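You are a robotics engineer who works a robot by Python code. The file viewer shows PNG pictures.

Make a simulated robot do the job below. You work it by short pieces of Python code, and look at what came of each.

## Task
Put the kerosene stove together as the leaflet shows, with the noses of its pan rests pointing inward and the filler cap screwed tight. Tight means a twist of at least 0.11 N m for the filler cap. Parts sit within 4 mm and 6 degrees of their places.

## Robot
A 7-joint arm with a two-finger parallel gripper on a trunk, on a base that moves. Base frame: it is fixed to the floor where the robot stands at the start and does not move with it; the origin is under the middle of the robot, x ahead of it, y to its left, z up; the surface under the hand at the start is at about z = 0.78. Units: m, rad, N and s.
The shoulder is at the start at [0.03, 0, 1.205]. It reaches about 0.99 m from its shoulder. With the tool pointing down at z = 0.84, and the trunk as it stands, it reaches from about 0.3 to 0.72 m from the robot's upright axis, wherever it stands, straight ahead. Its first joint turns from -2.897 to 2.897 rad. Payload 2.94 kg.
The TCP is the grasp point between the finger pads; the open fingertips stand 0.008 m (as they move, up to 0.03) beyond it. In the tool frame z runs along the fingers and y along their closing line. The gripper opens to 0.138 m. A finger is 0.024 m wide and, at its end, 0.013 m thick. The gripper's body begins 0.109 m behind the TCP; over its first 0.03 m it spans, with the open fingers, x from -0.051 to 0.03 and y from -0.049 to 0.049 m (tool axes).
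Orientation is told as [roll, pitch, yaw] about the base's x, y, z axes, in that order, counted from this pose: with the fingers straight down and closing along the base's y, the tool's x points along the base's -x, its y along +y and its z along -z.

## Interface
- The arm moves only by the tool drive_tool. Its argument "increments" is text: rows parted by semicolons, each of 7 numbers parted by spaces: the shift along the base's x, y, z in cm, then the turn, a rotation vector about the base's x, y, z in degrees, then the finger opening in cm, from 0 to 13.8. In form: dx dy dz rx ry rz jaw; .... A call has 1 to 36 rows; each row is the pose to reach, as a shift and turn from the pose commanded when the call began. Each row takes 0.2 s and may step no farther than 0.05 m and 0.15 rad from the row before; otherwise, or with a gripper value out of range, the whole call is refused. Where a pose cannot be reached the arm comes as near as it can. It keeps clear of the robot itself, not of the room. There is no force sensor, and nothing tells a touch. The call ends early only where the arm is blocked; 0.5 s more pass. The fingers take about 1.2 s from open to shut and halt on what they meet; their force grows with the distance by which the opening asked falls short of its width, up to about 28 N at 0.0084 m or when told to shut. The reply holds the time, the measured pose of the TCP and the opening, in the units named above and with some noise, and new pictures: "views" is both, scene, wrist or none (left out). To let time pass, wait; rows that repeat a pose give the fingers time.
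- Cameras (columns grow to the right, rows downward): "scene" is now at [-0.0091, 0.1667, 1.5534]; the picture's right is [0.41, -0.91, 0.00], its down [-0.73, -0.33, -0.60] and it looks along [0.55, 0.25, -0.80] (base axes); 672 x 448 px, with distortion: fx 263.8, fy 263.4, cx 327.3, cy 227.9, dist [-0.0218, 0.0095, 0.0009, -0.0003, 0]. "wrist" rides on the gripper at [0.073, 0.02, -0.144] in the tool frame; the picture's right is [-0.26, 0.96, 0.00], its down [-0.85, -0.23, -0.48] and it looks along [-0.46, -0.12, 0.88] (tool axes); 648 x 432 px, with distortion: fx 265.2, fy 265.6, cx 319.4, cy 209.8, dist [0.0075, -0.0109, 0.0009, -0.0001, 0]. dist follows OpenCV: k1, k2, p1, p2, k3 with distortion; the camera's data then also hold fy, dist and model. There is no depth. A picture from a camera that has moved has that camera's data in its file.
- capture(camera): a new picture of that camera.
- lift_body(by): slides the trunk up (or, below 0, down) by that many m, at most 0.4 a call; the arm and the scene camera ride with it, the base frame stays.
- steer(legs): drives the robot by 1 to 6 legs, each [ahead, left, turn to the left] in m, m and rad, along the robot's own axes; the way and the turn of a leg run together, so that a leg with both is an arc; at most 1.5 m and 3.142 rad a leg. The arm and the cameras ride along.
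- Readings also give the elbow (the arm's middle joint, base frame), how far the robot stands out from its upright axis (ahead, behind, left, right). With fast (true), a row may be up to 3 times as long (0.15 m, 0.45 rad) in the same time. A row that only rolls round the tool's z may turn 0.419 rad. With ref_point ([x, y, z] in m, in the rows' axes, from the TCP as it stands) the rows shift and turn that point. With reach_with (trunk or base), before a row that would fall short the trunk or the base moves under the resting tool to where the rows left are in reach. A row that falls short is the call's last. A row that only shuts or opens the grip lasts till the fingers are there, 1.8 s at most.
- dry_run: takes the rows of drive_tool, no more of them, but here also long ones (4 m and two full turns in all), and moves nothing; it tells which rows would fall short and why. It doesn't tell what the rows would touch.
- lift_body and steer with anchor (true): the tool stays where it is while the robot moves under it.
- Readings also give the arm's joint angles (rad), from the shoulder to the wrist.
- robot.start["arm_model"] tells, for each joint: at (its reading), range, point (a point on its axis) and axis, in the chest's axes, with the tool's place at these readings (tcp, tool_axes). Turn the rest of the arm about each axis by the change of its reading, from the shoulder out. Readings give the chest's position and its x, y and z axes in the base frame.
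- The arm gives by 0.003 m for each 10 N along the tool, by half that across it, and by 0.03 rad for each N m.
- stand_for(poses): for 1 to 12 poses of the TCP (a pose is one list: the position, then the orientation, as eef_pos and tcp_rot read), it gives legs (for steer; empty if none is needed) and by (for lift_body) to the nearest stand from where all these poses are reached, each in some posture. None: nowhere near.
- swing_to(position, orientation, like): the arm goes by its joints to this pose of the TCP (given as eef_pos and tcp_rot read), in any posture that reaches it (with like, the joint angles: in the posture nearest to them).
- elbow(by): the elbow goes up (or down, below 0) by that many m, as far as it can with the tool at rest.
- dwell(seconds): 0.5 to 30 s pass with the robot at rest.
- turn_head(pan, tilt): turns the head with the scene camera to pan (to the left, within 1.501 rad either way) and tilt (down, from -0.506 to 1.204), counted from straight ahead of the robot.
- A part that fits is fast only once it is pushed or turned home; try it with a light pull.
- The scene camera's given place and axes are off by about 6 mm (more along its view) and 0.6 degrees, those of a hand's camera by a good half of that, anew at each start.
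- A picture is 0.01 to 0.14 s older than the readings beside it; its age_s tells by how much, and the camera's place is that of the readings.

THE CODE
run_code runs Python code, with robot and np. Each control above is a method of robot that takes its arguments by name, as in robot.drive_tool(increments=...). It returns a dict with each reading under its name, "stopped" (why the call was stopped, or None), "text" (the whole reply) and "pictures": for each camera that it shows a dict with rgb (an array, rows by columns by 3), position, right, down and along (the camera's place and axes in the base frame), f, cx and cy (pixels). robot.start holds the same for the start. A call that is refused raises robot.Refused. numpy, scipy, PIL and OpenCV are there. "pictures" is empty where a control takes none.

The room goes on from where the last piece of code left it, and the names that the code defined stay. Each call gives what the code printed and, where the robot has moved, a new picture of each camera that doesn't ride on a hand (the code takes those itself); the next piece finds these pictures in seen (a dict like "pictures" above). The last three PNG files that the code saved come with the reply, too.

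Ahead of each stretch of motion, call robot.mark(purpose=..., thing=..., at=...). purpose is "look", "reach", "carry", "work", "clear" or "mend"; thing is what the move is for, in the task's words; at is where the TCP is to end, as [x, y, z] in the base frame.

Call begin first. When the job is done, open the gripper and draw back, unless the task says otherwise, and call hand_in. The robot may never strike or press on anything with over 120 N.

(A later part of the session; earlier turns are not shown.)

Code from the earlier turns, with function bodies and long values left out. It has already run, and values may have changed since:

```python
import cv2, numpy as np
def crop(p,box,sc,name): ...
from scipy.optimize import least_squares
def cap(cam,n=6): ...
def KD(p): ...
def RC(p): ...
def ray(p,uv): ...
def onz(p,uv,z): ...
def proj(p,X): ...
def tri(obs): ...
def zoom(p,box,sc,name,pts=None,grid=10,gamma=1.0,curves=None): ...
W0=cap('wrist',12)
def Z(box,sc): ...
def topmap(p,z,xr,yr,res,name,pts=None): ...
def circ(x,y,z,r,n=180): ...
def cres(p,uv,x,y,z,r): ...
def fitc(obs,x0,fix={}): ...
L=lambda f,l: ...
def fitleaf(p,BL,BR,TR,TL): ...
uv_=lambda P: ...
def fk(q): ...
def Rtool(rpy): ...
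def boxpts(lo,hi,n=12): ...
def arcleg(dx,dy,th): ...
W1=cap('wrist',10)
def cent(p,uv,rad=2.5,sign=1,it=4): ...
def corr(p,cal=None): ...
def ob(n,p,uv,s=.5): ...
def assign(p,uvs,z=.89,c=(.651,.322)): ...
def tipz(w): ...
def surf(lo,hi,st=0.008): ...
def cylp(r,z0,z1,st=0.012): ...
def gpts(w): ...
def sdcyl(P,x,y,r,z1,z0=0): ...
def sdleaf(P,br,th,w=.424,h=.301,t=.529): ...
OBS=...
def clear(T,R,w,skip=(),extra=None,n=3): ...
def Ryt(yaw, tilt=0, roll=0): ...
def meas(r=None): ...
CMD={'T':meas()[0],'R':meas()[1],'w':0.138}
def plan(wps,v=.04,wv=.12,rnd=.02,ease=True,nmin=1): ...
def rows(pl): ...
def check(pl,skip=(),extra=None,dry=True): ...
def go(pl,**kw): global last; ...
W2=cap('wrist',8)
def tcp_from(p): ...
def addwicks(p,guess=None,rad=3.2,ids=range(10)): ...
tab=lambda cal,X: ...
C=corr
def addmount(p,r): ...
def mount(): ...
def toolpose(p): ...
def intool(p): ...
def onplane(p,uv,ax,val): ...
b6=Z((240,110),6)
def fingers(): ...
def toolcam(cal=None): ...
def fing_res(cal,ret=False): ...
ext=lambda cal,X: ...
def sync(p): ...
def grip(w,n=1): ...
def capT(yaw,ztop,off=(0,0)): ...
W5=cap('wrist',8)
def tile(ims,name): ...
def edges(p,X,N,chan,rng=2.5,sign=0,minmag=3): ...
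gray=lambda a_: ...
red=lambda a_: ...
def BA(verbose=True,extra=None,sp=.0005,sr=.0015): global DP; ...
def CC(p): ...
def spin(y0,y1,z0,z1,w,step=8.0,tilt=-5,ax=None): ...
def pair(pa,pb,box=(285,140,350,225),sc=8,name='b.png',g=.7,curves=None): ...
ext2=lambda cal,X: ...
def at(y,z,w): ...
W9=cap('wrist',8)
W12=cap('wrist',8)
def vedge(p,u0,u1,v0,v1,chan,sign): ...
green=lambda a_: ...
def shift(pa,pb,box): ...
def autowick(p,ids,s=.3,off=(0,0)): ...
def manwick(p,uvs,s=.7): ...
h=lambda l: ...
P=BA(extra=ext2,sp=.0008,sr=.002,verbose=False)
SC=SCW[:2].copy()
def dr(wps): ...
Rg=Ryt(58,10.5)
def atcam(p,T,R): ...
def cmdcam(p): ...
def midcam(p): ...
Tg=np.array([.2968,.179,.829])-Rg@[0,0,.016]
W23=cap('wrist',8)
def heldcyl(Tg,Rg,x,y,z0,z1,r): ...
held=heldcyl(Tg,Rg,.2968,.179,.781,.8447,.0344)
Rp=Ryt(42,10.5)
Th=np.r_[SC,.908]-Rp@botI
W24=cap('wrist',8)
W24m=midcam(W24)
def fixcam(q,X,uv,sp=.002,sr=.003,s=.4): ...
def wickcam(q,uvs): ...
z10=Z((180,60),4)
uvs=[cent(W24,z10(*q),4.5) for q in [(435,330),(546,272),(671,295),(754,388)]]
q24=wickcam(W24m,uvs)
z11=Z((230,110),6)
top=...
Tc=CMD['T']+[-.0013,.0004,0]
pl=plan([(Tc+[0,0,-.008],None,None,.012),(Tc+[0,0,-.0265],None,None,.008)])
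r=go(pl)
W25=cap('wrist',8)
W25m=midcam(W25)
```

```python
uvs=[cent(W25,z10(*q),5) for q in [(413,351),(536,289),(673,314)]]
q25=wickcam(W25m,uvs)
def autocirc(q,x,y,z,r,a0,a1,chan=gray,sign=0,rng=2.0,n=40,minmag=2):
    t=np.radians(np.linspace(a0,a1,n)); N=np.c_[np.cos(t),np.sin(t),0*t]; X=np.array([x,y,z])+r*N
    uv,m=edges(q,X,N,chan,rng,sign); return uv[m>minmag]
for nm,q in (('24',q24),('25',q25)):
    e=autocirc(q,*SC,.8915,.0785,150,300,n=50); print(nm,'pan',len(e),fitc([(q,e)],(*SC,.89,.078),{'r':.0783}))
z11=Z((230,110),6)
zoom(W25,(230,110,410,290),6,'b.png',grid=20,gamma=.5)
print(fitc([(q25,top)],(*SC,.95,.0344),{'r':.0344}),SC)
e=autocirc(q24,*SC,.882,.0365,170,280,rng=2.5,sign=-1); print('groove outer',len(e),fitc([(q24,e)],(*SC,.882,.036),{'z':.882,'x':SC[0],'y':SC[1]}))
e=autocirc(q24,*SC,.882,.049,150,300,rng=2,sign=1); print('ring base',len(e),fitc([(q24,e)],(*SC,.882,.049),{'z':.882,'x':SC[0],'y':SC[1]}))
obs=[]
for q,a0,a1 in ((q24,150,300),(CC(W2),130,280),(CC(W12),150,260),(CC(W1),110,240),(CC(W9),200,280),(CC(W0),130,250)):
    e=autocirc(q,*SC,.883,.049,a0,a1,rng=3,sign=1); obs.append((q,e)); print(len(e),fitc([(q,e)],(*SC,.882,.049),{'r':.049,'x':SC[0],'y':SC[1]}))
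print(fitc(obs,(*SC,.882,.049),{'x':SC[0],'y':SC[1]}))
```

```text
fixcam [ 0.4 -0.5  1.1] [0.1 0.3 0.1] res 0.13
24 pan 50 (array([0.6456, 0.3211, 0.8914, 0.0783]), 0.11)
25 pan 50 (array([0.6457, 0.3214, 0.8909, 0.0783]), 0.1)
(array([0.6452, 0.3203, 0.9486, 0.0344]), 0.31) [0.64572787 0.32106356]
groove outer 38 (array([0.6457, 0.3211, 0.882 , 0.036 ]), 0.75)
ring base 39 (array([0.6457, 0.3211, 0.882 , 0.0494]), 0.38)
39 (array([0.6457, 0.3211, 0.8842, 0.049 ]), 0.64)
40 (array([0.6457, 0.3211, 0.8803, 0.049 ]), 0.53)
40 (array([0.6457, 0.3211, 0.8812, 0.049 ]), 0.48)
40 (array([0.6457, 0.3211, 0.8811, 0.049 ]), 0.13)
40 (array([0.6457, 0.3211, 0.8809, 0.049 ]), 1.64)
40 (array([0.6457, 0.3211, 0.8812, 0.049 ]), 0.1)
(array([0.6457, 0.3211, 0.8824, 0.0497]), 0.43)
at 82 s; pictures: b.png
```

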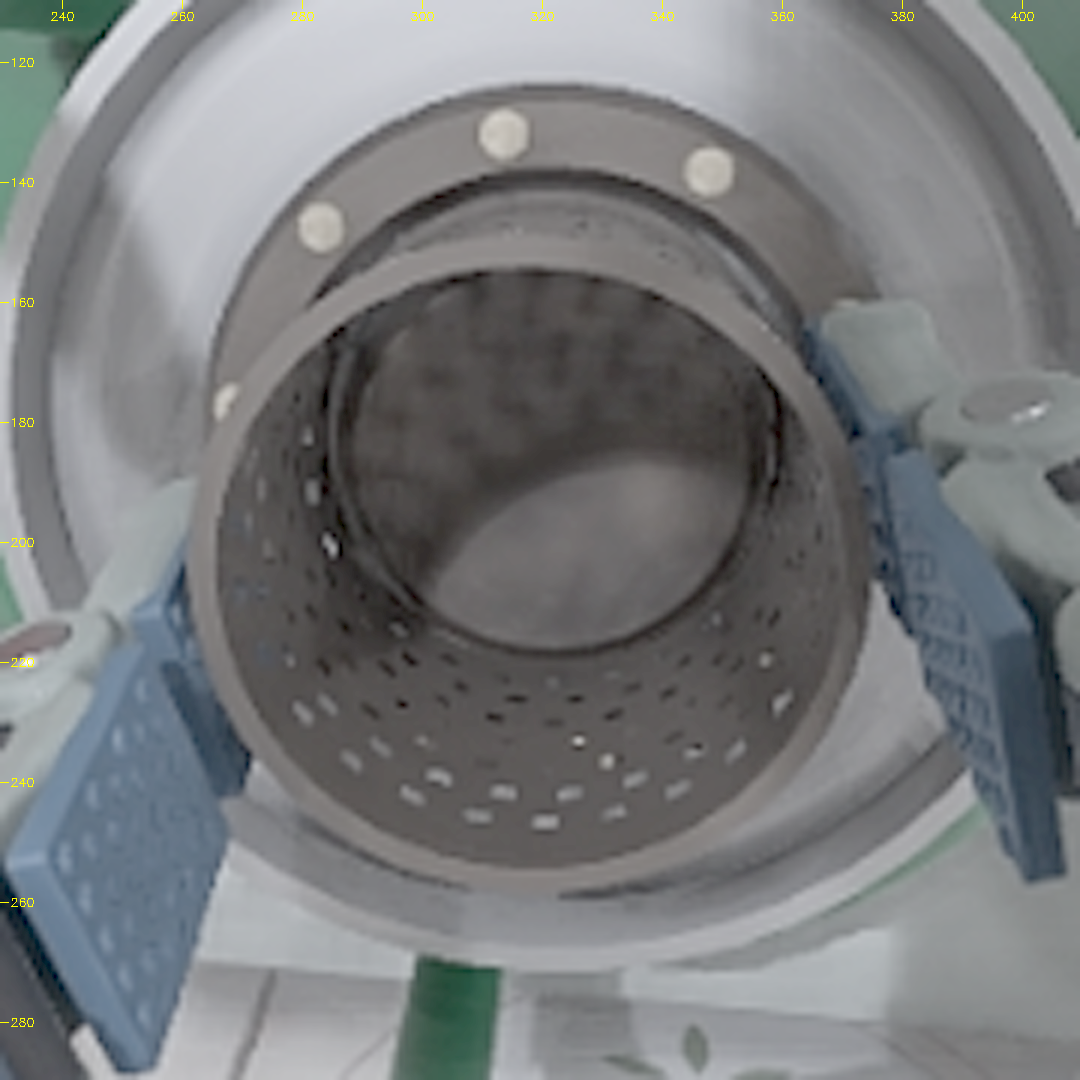

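```python
robot.mark(purpose='work',thing='inner sleeve',at=(CMD['T']+[.0013,.0006,0]).round(4).tolist())
Tc=CMD['T']+[.0013,.0006,0]
r=go([(Tc,CMD['R'],CMD['w'])]*2)
W26=cap('wrist',8); W26m=midcam(W26); print(toolpose(W26)[0]-CMD['T'],r['chest axes'])
uvs=[cent(W26,z10(*q),5) for q in [(413,351),(536,289),(673,314)]]
q26=wickcam(W26m,uvs)
e=autocirc(q26,*SC,.8915,.0785,150,300,n=50); print('pan',fitc([(q26,e)],(*SC,.89,.078),{'r':.0783}))
print(fitc([(q26,top)],(*SC,.95,.0344),{'r':.0344}),SC)
pair(W25,W26,(230,110,410,290),4,'b.png',.5)
```

```text
t 82.4 pos [0.6468 0.3223 0.9494] err mm [-1.1 -1.7  4.2] rot err [ 0.26  0.21 -0.18] w 0.0688 q [-0.084, 1.035, 0.133, 1.065, -0.15, 1.234, -0.113] elbow [0.4176, 0.1764, 1.3576] trunk 1.2054
[-0.00039197 -0.00062895  0.0041756 ] [[0.9247, 0.3808, 0.0012], [-0.3808, 0.9247, 0.0], [-0.0011, -0.0005, 1.0]]
fixcam [-0.1 -0.7  0.8] [-0.2  0.3  0.2] res 0.13
pan (array([0.6458, 0.3214, 0.8906, 0.0783]), 0.11)
(array([0.6455, 0.3204, 0.9482, 0.0344]), 0.31) [0.64572787 0.32106356]
at 82 s; pictures: scene, b.png
```

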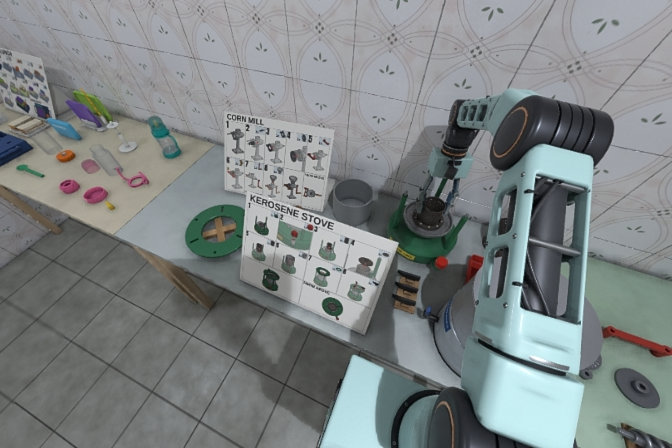

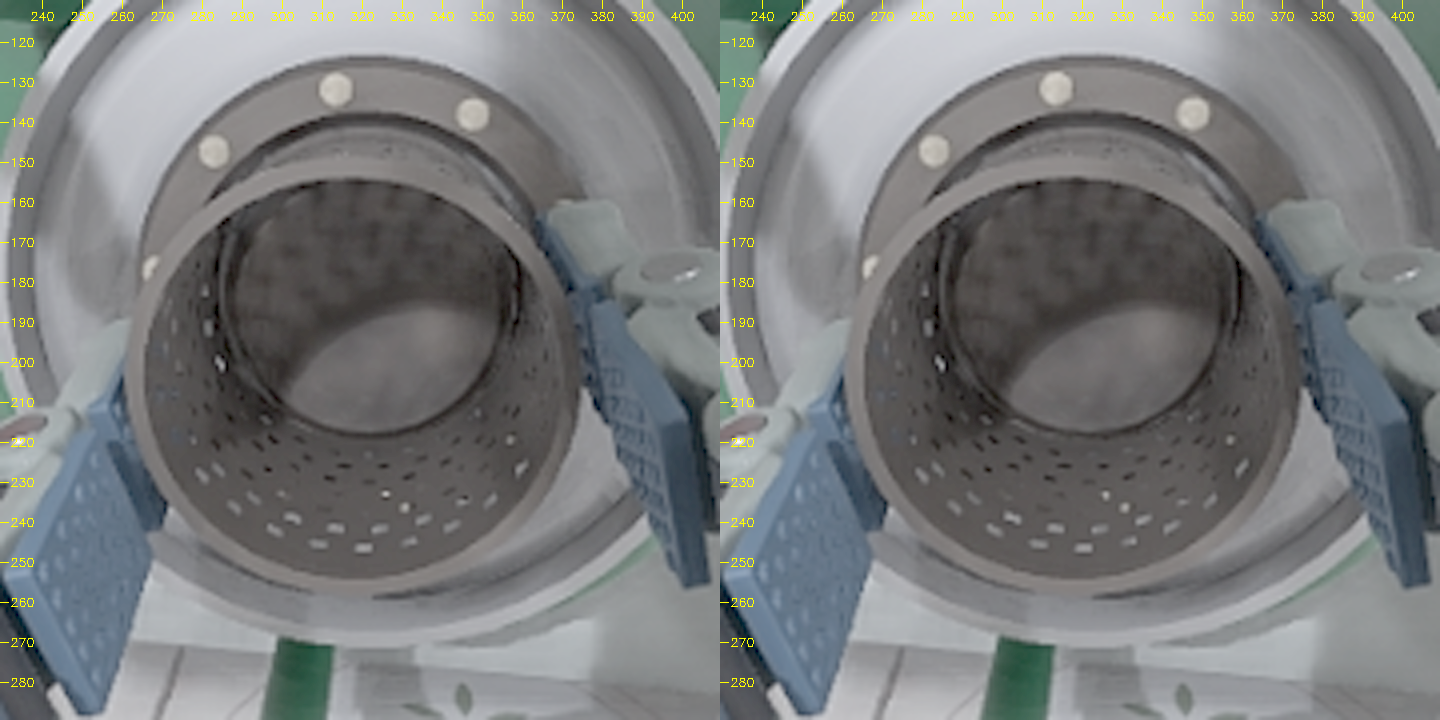

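```python
robot.mark(purpose='clear',thing='inner sleeve',at=(CMD['T']+[0,0,.003]).round(4).tolist())
Tc=CMD['T']+[-.0008,-.0005,.003]
r=go([(Tc,CMD['R'],.085)])
W27=cap('wrist',8); W27m=midcam(W27)
uvs=[cent(W27,z10(*q),5) for q in [(413,351),(536,289),(673,314)]]
q27=wickcam(W27m,uvs)
e=autocirc(q27,*SC,.8915,.0785,150,300,n=50); print('pan',fitc([(q27,e)],(*SC,.89,.078),{'r':.0783}))
for nm,q in (('26',q26),('27',q27)):
    e=autocirc(q,.6455,.3205,.947,.0319,0,360,rng=3,sign=1,n=72); print(nm,'rim inner edge',len(e),fitc([(q,e)],(*SC,.95,.0319),{'r':.0319}))
pair(W26,W27,(230,110,410,290),4,'b.png',.5)
```

```text
t 83.2 pos [0.6489 0.3219 0.948 ] err mm [ 1.8 -1.6 -0.2] rot err [ 0.18  0.3  -0.18] w 0.0852 q [-0.084, 1.037, 0.133, 1.063, -0.15, 1.234, -0.115] elbow [0.4176, 0.1764, 1.3576] trunk 1.2048
fixcam [ 0.8 -0.1  0.2] [0.3 0.2 0.1] res 0.04
pan (array([0.6458, 0.3214, 0.8919, 0.0783]), 0.11)
26 rim inner edge 69 (array([0.646 , 0.3207, 0.9473, 0.0319]), 0.38)
27 rim inner edge 72 (array([0.646 , 0.3208, 0.9489, 0.0319]), 0.12)
at 83 s; pictures: scene, b.png
```

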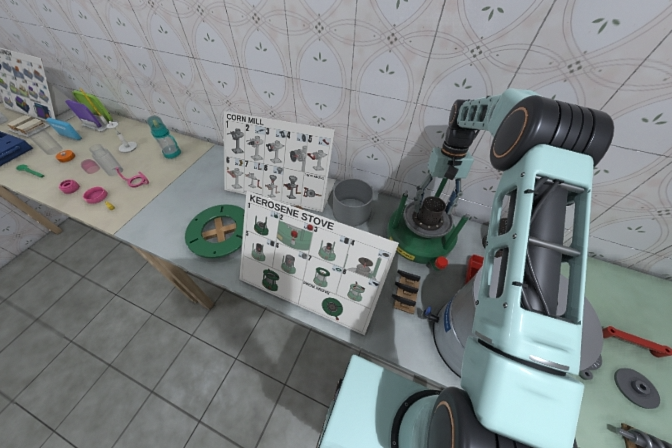

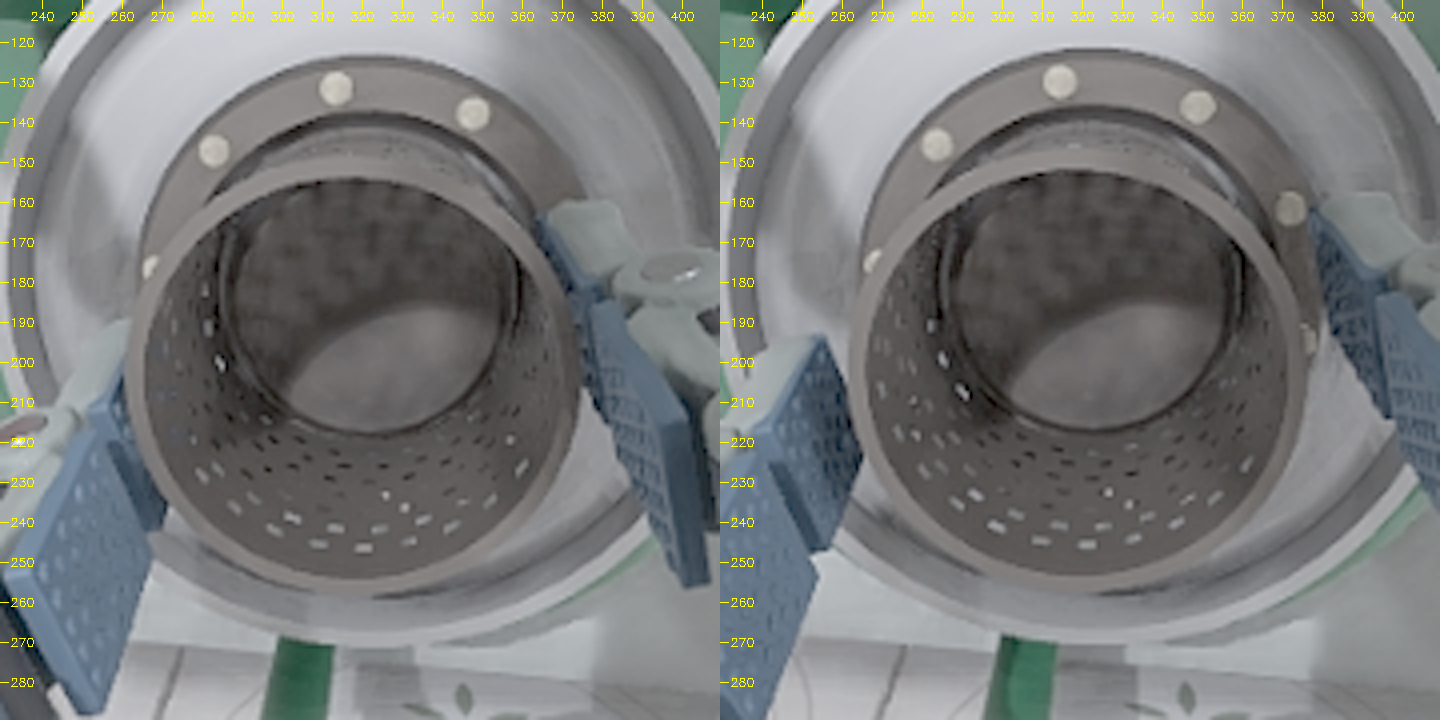

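```python
zoom(W1,(355,120,420,185),12,'a.png',gamma=.6); zoom(W0,(455,55,525,125),11,'b.png',gamma=.6); zoom(W5,(590,70,648,160),9,'c.png',gamma=.6)
```

```text
at 83 s; pictures: a.png, b.png, c.png
```

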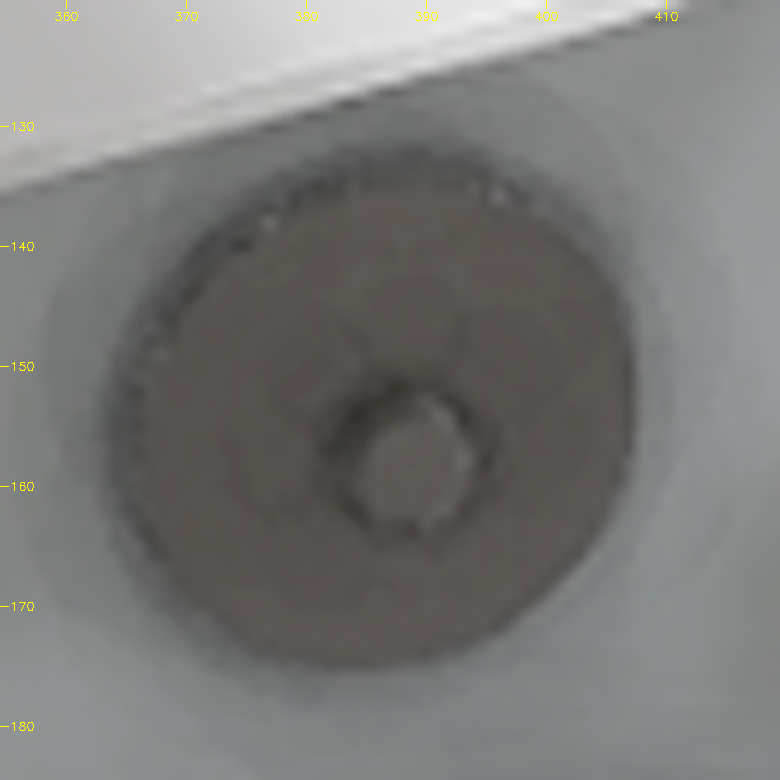

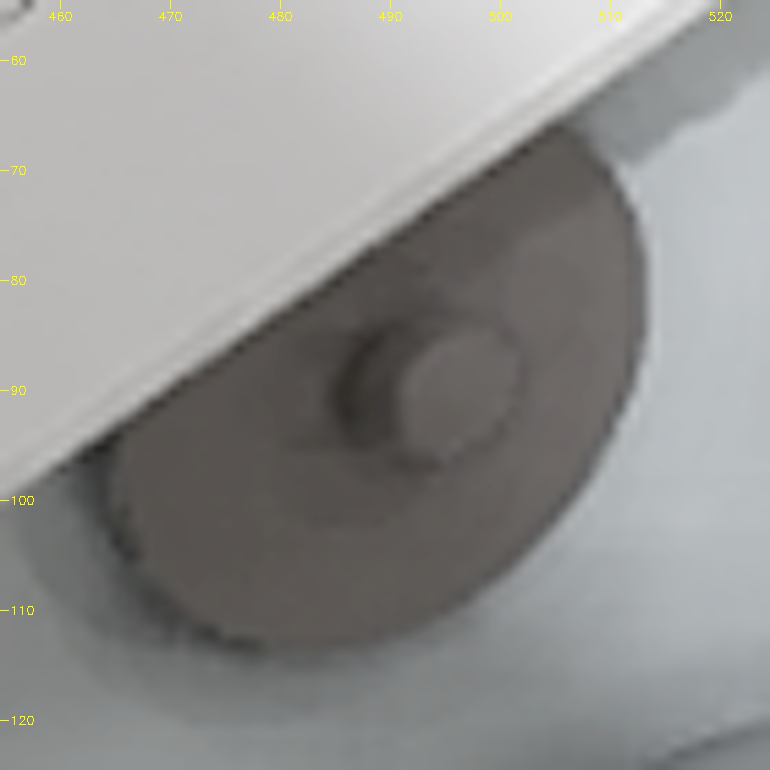

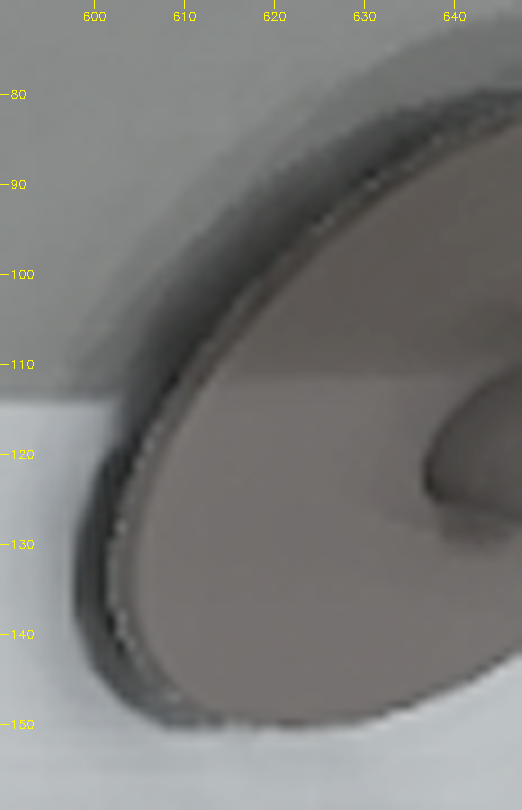

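```python
za=Z((355,120),12);zb=Z((455,55),11);zc=Z((590,70),9)
print(fitc([(CC(W1),L(za,[(138,450),(190,305),(290,220),(420,183),(560,230),(636,380),(590,550),(470,648),(350,669),(200,610)])),(CC(W0),L(zb,[(112,480),(150,585),(290,652),(460,600),(590,470),(648,300),(610,170)])),(CC(W5),L(zc,[(515,125),(380,195),(260,315),(160,460),(135,580),(180,695),(290,727),(420,700),(515,658)]))],(.42,.508,.79,.036)))
print(fitc([(CC(W1),L(za,[(362,460),(420,398),(477,455),(410,530)])),(CC(W0),L(zb,[(397,410),(470,318),(522,370),(450,462)]))],(.42,.508,.80,.008)))
OBS['innerP']=lambda P:sdcyl(P,*SC,.0345,.949)
Rg=Ryt(85,0); Tg=np.array([.4205,.5085,.7935+.03])
T_=CMD['T'].copy()
pl=plan([(T_+[.002,.002,.06],None,.085,.03),((.62,.345,1.075),Ryt(50,7),.07),((.50,.46,1.075),Ryt(72,2),.05),(Tg+[.008,-.003,.18],Rg,.045),(Tg+[0,0,.045],Rg,.045,.035)])
check(pl)
```

```text
(array([0.4205, 0.508 , 0.7871, 0.0358]), 0.37)
(array([0.4202, 0.509 , 0.8041, 0.0087]), 0.42)
rows 16 clear [((0.0071, 0), ('tip', 'innerP')), ((0.0125, 0), ('fing', 'innerP')), ((0.0238, 1), ('fing', 'legs')), ((0.0248, 3), ('tip', 'legs')), ((0.0302, 15), ('cam', 'leaf'))]
every row is in reach
at 83 s; pictures: scene
```

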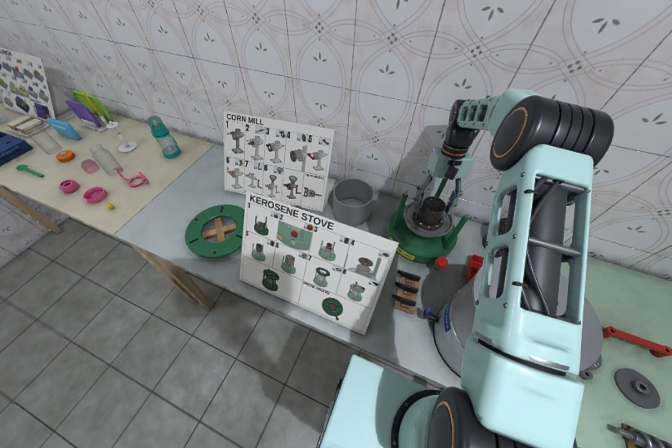

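```python
robot.mark(purpose='reach',thing='sleeve lid',at=Tg.round(4).tolist())
r=go(pl)
W28=cap('wrist',8); W28m=midcam(W28); print(toolpose(W28)[0]-CMD['T'])
zoom(W28,(0,0,648,432),2,'a.png',grid=50,gamma=.8)
zoom(W28,(240,100,400,260),6,'b.png',grid=20,gamma=.6,curves=[proj(W28m,circ(.4205,.508,.7871,.0358,60)),proj(W28m,circ(.4205,.508,.804,.0087,20))])
```

```text
t 86.9 pos [0.4209 0.5076 0.8673] err mm [ 0.4 -0.9 -1.2] rot err [ 0.02  0.17 -0.09] w 0.0455 q [-0.464, 0.976, 0.265, 1.484, -0.33, 0.726, -0.225] elbow [0.3324, 0.2692, 1.3797] trunk 1.2049
[ 0.00262563 -0.00115608 -0.00072388]
at 87 s; pictures: scene, a.png, b.png
```

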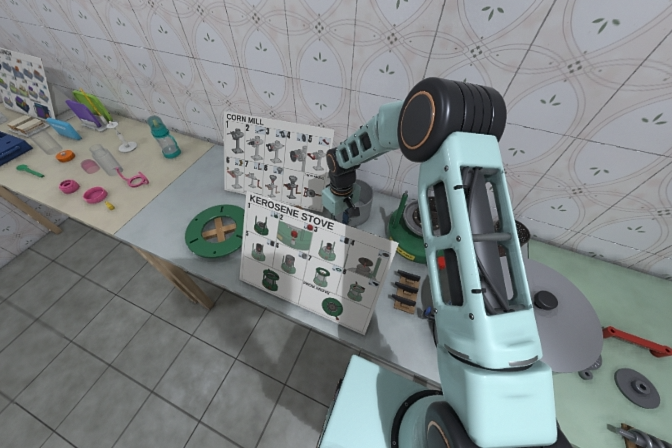

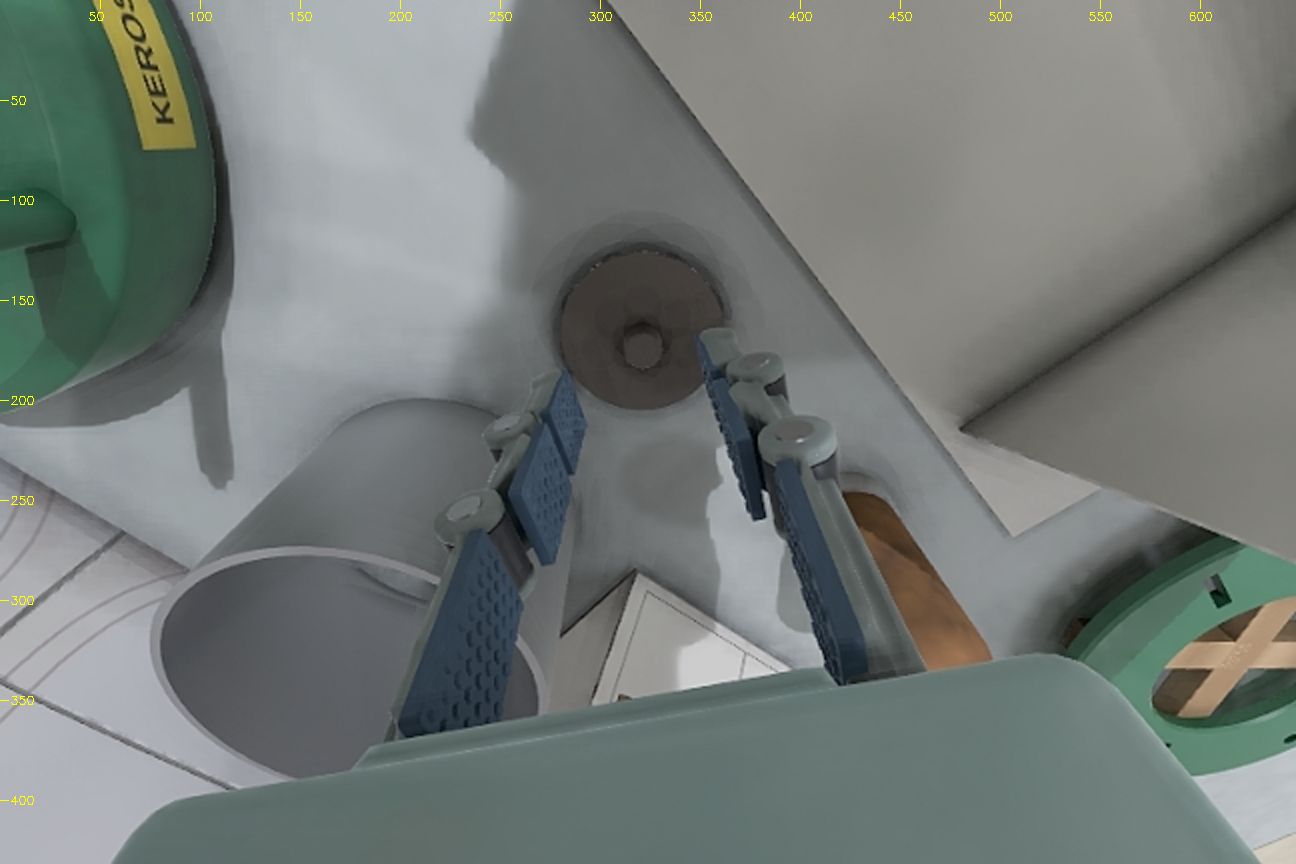

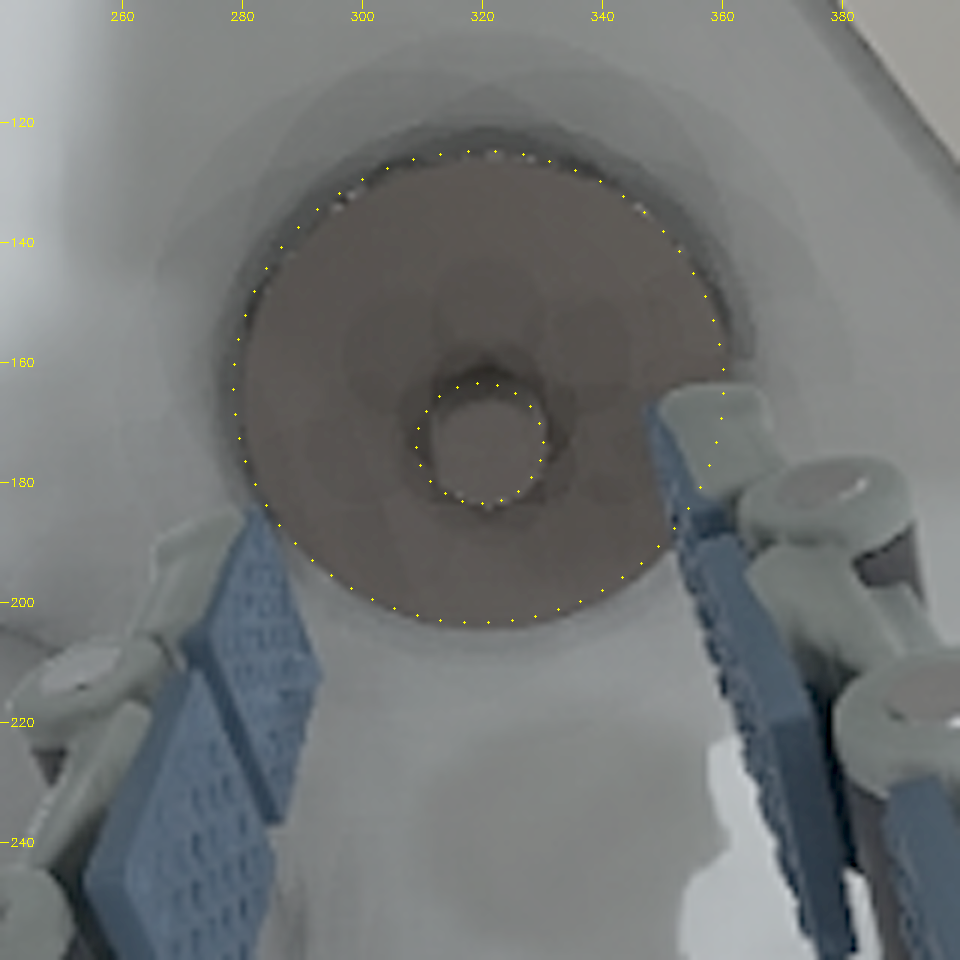

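```python
k1=onz(cmdcam(W28),b6(489,453),.804); e=L(b6,[(243,400),(280,255),(370,185),(490,160),(630,205),(720,320),(640,575),(490,628),(380,603),(300,545)])
print(k1,onz(W28m,b6(489,453),.804),fitc([(cmdcam(W28),e)],(.42,.508,.79,.036),{'z':.7875}),fitc([(W28m,e),(CC(W1),L(za,[(138,450),(190,305),(290,220),(420,183),(560,230),(636,380),(590,550),(470,648),(350,669),(200,610)]))],(.42,.508,.79,.036)))
Tg=np.array([k1[0],k1[1],.8225])
pl=plan([(Tg,Rg,.032,.02)]); pl+=[(Tg,Rg,.010),(Tg,Rg,.010)]; check(pl,dry=False)
r=go(pl)
W29=cap('wrist',8); W29m=midcam(W29)
zoom(W29,(240,110,400,270),6,'b.png',grid=20,gamma=.6,curves=[proj(W29m,circ(*Tg[:2],.7875,.0358,60)),proj(W29m,circ(*Tg[:2],.804,.0083,20))])
```

```text
[0.42218186 0.51870904 0.804     ] [0.42274661 0.51802825 0.804     ] (array([0.4225, 0.5185, 0.7875, 0.0369]), 0.42) (array([0.4229, 0.5164, 0.7862, 0.0366]), 2.39)
rows 6 clear [((0.0125, 3), ('tip', 'table')), ((0.0311, 0), ('cam', 'leaf')), ((0.0319, 3), ('fing', 'drum')), ((0.0365, 3), ('fing', 'table')), ((0.0439, 0), ('tip', 'drum'))]
t 88.8 pos [0.4231 0.5168 0.8219] err mm [ 0.9 -1.9 -0.6] rot err [ 0.02  0.23 -0.2 ] w 0.0161 q [-0.487, 1.087, 0.246, 1.41, -0.342, 0.689, -0.218] elbow [0.3399, 0.286, 1.3446] trunk 1.2049
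at 89 s; pictures: scene, b.png
```

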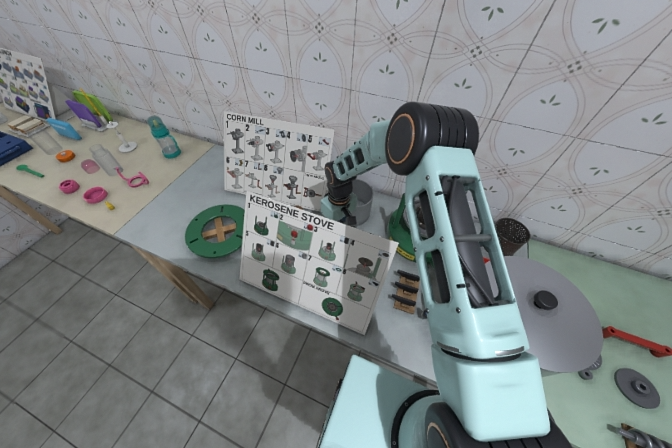

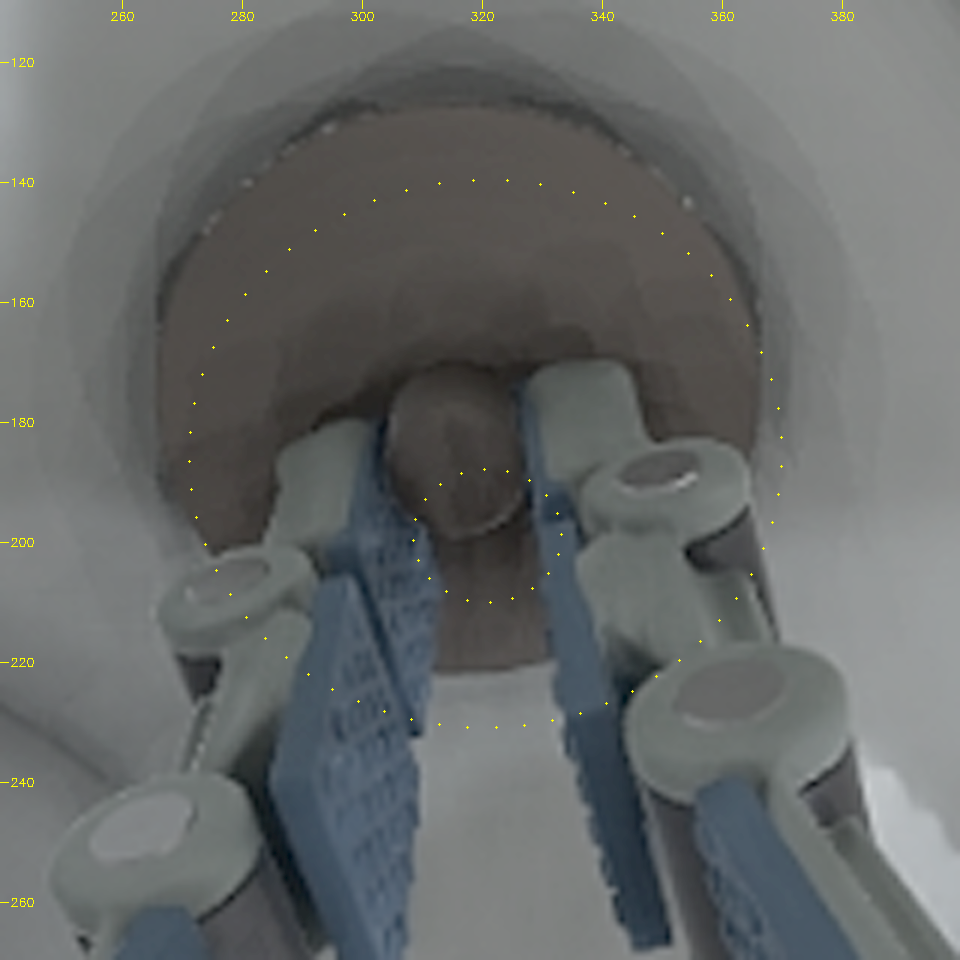

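```python
e=L(b6,[(158,380),(185,275),(260,180),(360,122),(460,106),(570,122),(680,200),(745,300),(758,420),(480,674),(185,520)])
f_=fitc([(W29m,e)],(.42,.51,.7875,.036),{'z':.7875}); print(f_)
T_,R_=CMD['T'],CMD['R']; f2=fitc([(cmdcam(W29),e)],(.42,.51,.7875,.036),{'z':.7875}); print(f2,(f2[0][:3]-T_)@R_)
zz=Z((240,100),6); print(onz(W28m,zz(489,453),.804))
```

```text
(array([0.4223, 0.5102, 0.7875, 0.0358]), 0.39)
(array([0.4216, 0.5115, 0.7875, 0.0358]), 0.4) [ 7.23231609e-03 -4.86582645e-05  3.50000000e-02]
[0.4196808  0.50968027 0.804     ]
at 89 s; pictures: none, as the robot has not moved
```

```python
botL=np.array([.0072,0,.0415]); held=np.concatenate([circ(.0072,0,z,.036,24) for z in (.035,.0415)])
Rp=Ryt(45,0); Th=np.array([.646,.3208,.963])-Rp@botL
robot.mark(purpose='carry',thing='sleeve lid',at=(Th-[0,0,.019]).round(4).tolist())
pl=plan([(Tg+[.006,-.002,.12],Rg,None,.035),((.46,.49,1.06),Ryt(78),None),((.55,.41,1.095),Ryt(62),None),(Th+[-.01,.01,.065],Ryt(48),None,.03),(Th,Rp,None,.02)])
check([(T,R,.016) for T,R,w in pl],extra=held)
```

```text
rows 19 clear [((0.014, 18), ('held', 'innerP')), ((0.015, 0), ('held', 'table')), ((0.0262, 18), ('tip', 'innerP')), ((0.0272, 0), ('tip', 'table')), ((0.0284, 12), ('held', 'legs'))]
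every row is in reach
at 89 s; pictures: scene
```

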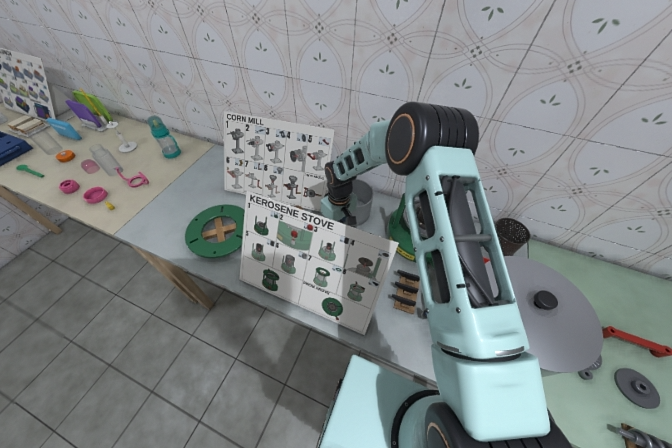

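```python
r=go(pl)
W30=cap('wrist',8); W30m=midcam(W30); print(toolpose(W30)[0]-CMD['T'])
zoom(W30,(200,50,440,290),4,'b.png',grid=20,gamma=.6,curves=[proj(W30m,circ(.646,.3208,.9695,.0358,60)),proj(W30m,circ(.646,.3208,.948,.0344,40)),proj(W30m,circ(*SC,.8915,.0783,60))],pts=proj(W30m,np.array([P['wick%d'%i] for i in range(10)])))
```

```text
t 93.1 pos [0.6524 0.3245 1.0025] err mm [ 1.3 -1.4 -2. ] rot err [0.08 0.16 0.15] w 0.0161 q [-0.054, 0.82, 0.136, 1.3, -0.113, 1.03, -0.194] elbow [0.3884, 0.1505, 1.4273] trunk 1.2049
[ 0.00157696 -0.00148627 -0.00110977]
at 93 s; pictures: scene, b.png
```

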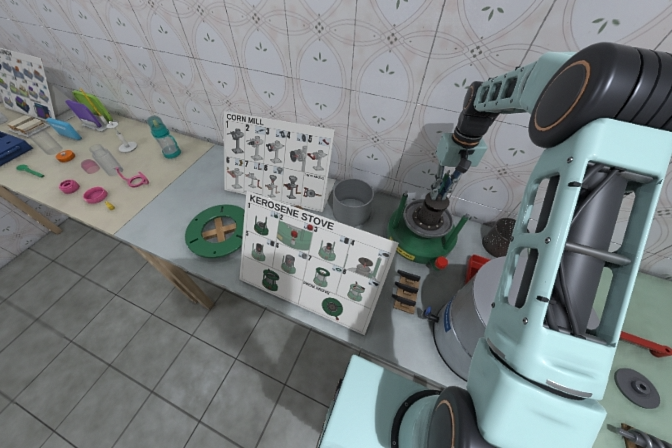

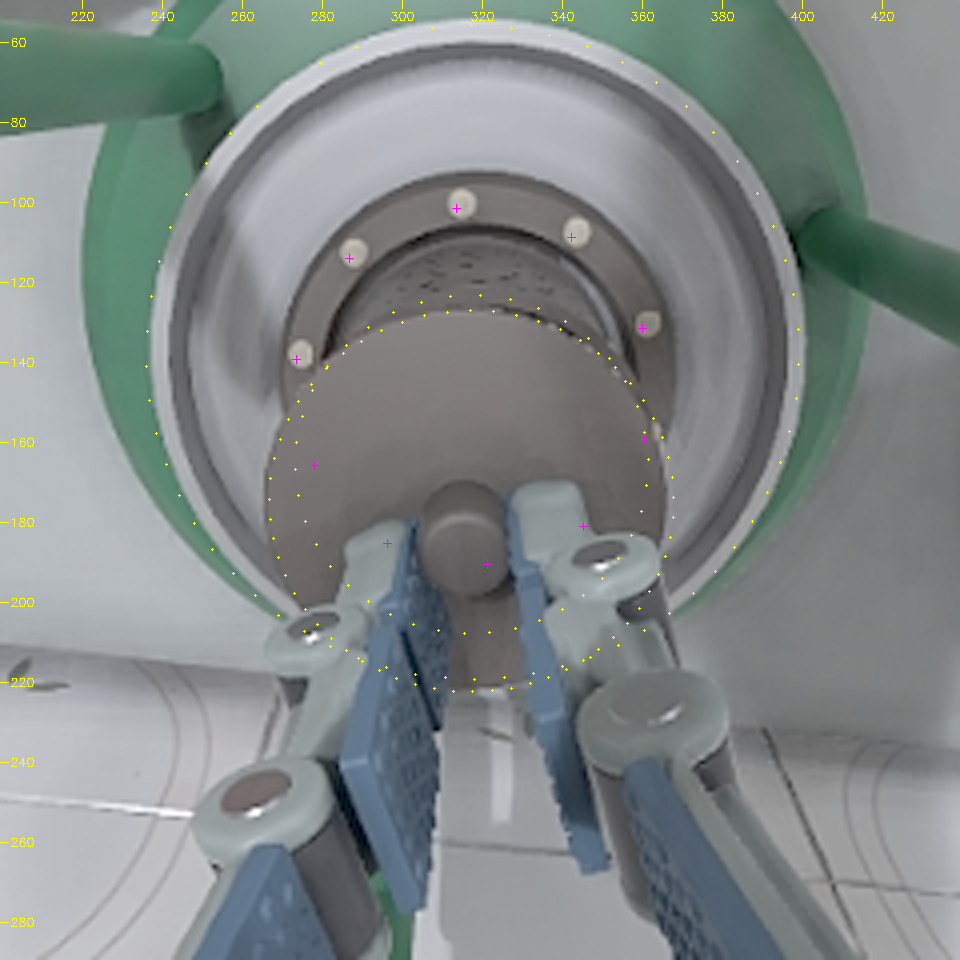

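```python
z12=Z((200,50),4)
uvs=[cent(W30,z12(*q),4.2) for q in [(301,353),(354,253),(461,203),(577,231),(648,323)]]
q30=wickcam(W30m,uvs)
fl=fitc([(q30,e)],(*SC,.97,.0358),{'r':.0358}); print(fl)
dxy=np.array([.646,.3208])-fl[0][:2]; dz=(.948+.0025)-fl[0][2]; print(dxy,dz)
```

```text
fixcam [ 1.4 -0.4  0. ] [0.6 0.6 0.1] res 0.13
(array([0.6483, 0.3197, 0.9687, 0.0358]), 0.39)
[-0.0023  0.0011] -0.018200000000000105
at 93 s; pictures: none, as the robot has not moved
```

```python
Tc=CMD['T']+[*dxy,0]
pl=plan([(Tc+[0,0,-.006],None,None,.008),(Tc+[0,0,-.0188],None,None,.007)])
r=go(pl)
W31=cap('wrist',8); W31m=midcam(W31); print(toolpose(W31)[0]-CMD['T'],r['chest axes'])
def autow(p,q,ids):
    uvs=[]
    for i in ids:
        X=P['wick%d'%i]; rad=0.0036*265/((X-q['position'])@q['along']); uvs.append(cent(p,proj(q,X),rad+.6,it=6))
    return fixcam(q,[P['wick%d'%i] for i in ids],uvs)
q31=autow(W31,W31m,(5,6,7))
print(fitc([(q31,e)],(*SC,.95,.0358),{'r':.0358}))
pair(W30,W31,(230,70,410,250),4,'b.png',.6,curves=[proj(q31,circ(.646,.3208,.9505,.0358,60))])
```

```text
t 94.3 pos [0.6501 0.3272 0.9878] err mm [1.3 0.2 2.1] rot err [0.08 0.   0.15] w 0.0161 q [-0.059, 0.838, 0.134, 1.314, -0.115, 0.998, -0.187] elbow [0.3917, 0.1539, 1.4225] trunk 1.2057
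[ 0.00118902 -0.00148368  0.00316065] [[0.9247, 0.3807, 0.0006], [-0.3807, 0.9247, 0.0001], [-0.0006, -0.0003, 1.0]]
fixcam [ 0.7 -0.4  1.3] [0.3 0.3 0.4] res 0.2
(array([0.6451, 0.3212, 0.9532, 0.0358]), 0.4)
at 94 s; pictures: scene, b.png
```

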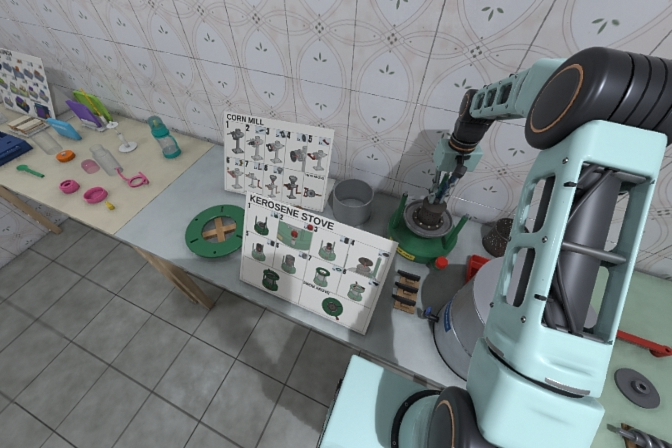

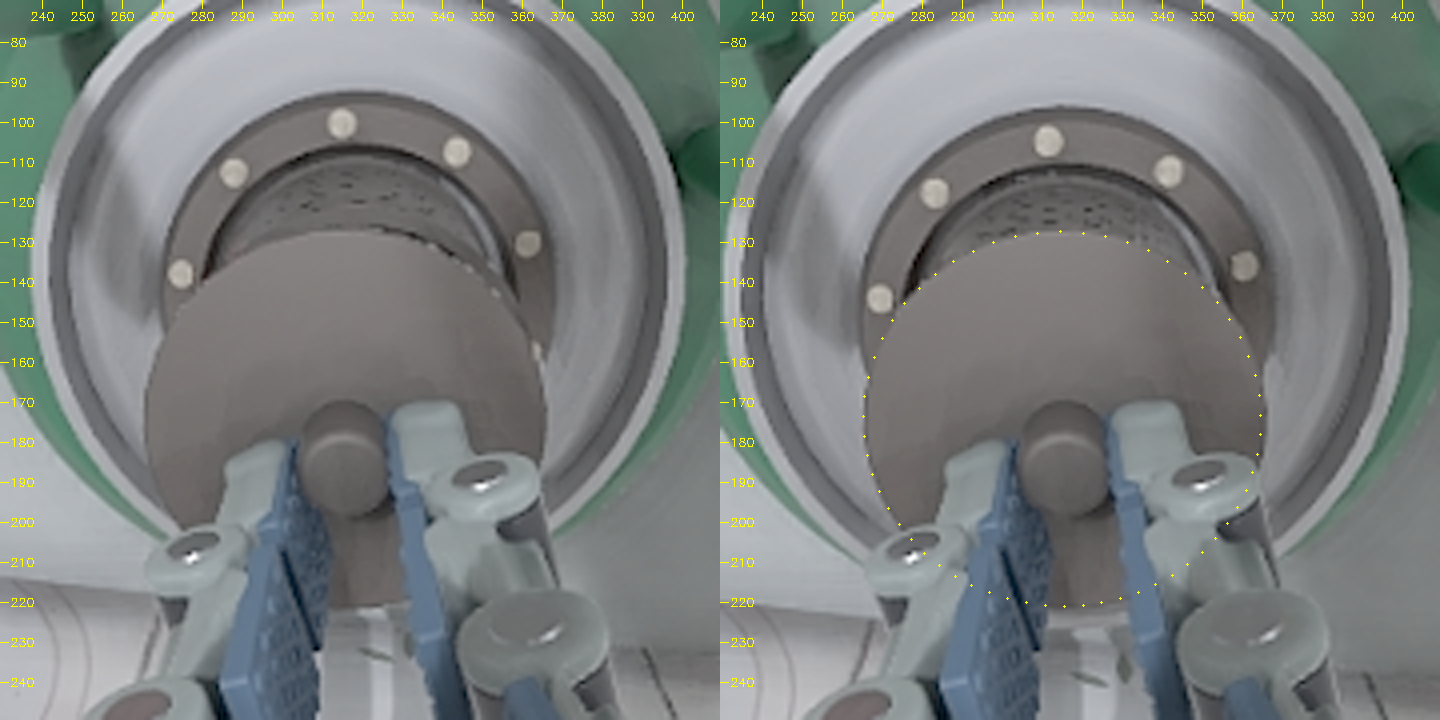

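```python
robot.mark(purpose='clear',thing='sleeve lid',at=(CMD['T']+[0,0,.003]).round(4).tolist())
r=go([(CMD['T']+[0,0,.003],CMD['R'],.036)])
W32=cap('wrist',8); W32m=midcam(W32); q32=autow(W32,W32m,(5,6,7))
for nm,q in (('30',q30),('31',q31),('32',q32)):
    z0=.9687 if nm=='30' else .9525; c0=(.6483,.3197) if nm=='30' else (.6455,.321)
    e_=np.r_[autocirc(q,*c0,z0,.0358,140,320,rng=2.5,n=60),autocirc(q,*c0,z0,.0358,35,55,rng=2.5,n=8)]; print(nm,len(e_),fitc([(q,e_)],(*SC,.95,.0358),{'r':.0358}))
    e_=autocirc(q,*SC,.8915,.0785,140,320,n=50); print('  pan',fitc([(q,e_)],(*SC,.89,.078),{'r':.0783}))
pair(W31,W32,(230,70,410,250),4,'b.png',.6,curves=[proj(q32,circ(.646,.3208,.9515,.0358,60))])
```

```text
t 95.1 pos [0.6496 0.3277 0.9879] err mm [ 0.8  0.7 -0.8] rot err [ 0.16 -0.08 -0.37] w 0.0361 q [-0.061, 0.834, 0.133, 1.318, -0.113, 0.997, -0.178] elbow [0.3891, 0.1544, 1.4212] trunk 1.2055
fixcam [ 0.2 -0.2  0.1] [ 0.1  0.3 -0.5] res 0.2
30 66 (array([0.6479, 0.3193, 0.9696, 0.0358]), 0.5)
  pan (array([0.6456, 0.3212, 0.8919, 0.0783]), 0.11)
31 66 (array([0.6446, 0.3208, 0.9552, 0.0358]), 0.7)
  pan (array([0.6457, 0.3212, 0.8909, 0.0783]), 0.12)
32 67 (array([0.6443, 0.3215, 0.9551, 0.0358]), 0.72)
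  pan (array([0.6457, 0.3213, 0.8914, 0.0783]), 0.11)
at 95 s; pictures: scene, b.png
```

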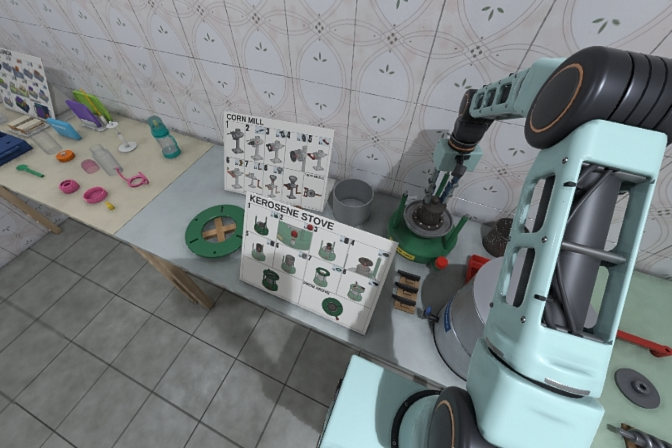

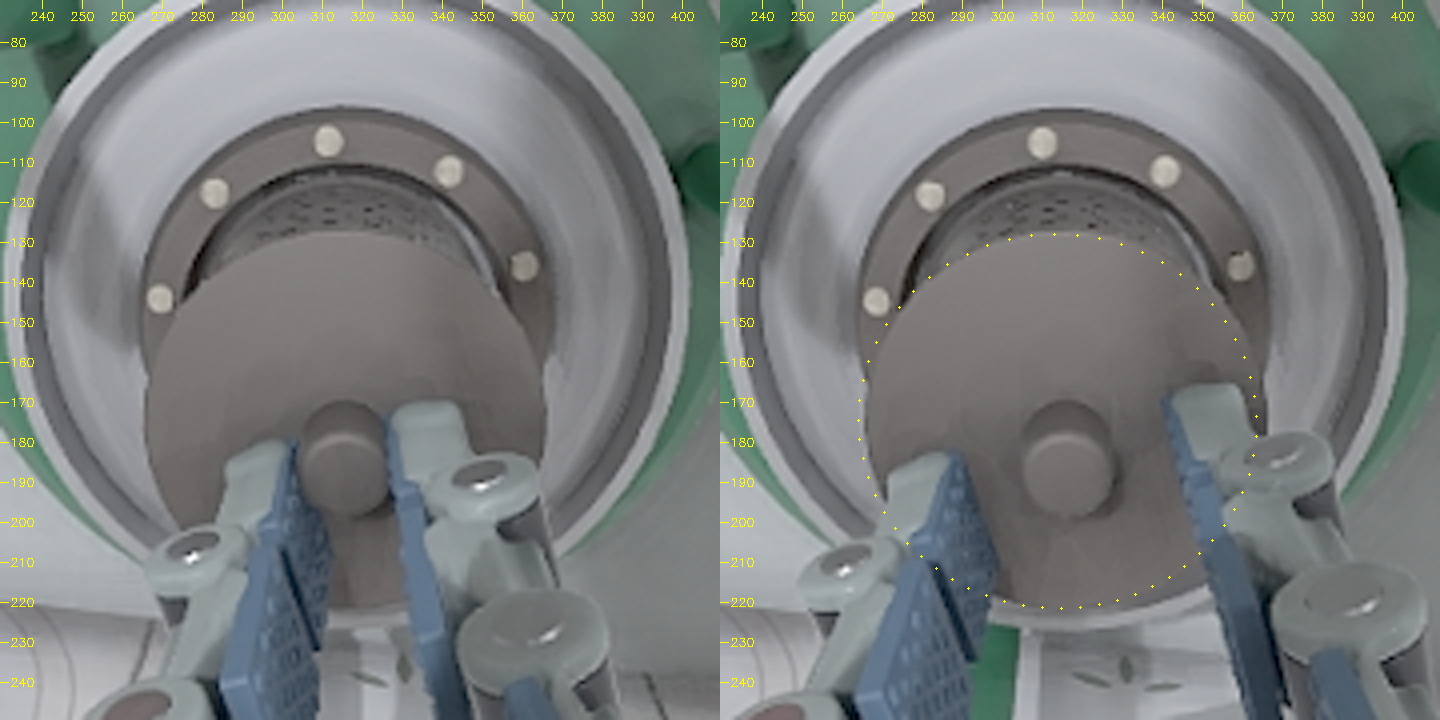

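```python
W32b=cap('wrist',20); S32=cap('scene',20)
def stretch(p,box,lo=1,hi=99):
    x0,y0,x1,y1=box; g=p['rgb'].astype(float); a_,b_=np.percentile(g[y0:y1,x0:x1],[lo,hi]); q=dict(p); q['rgb']=np.clip((g-a_)/(b_-a_)*255,0,255).astype(np.uint8); return q
zoom(stretch(W32b,(275,110,360,220)),(250,100,385,235),8,'a.png')
zoom(stretch(S32,(410,185,455,230)),(405,175,460,235),16,'b.png',curves=[proj(C(S32),circ(.646,.3208,.951,.0358,30))])
zoom(stretch(W5,(595,80,648,155)),(590,70,648,160),11,'c.png')
```

```text
at 95 s; pictures: a.png, b.png, c.png
```

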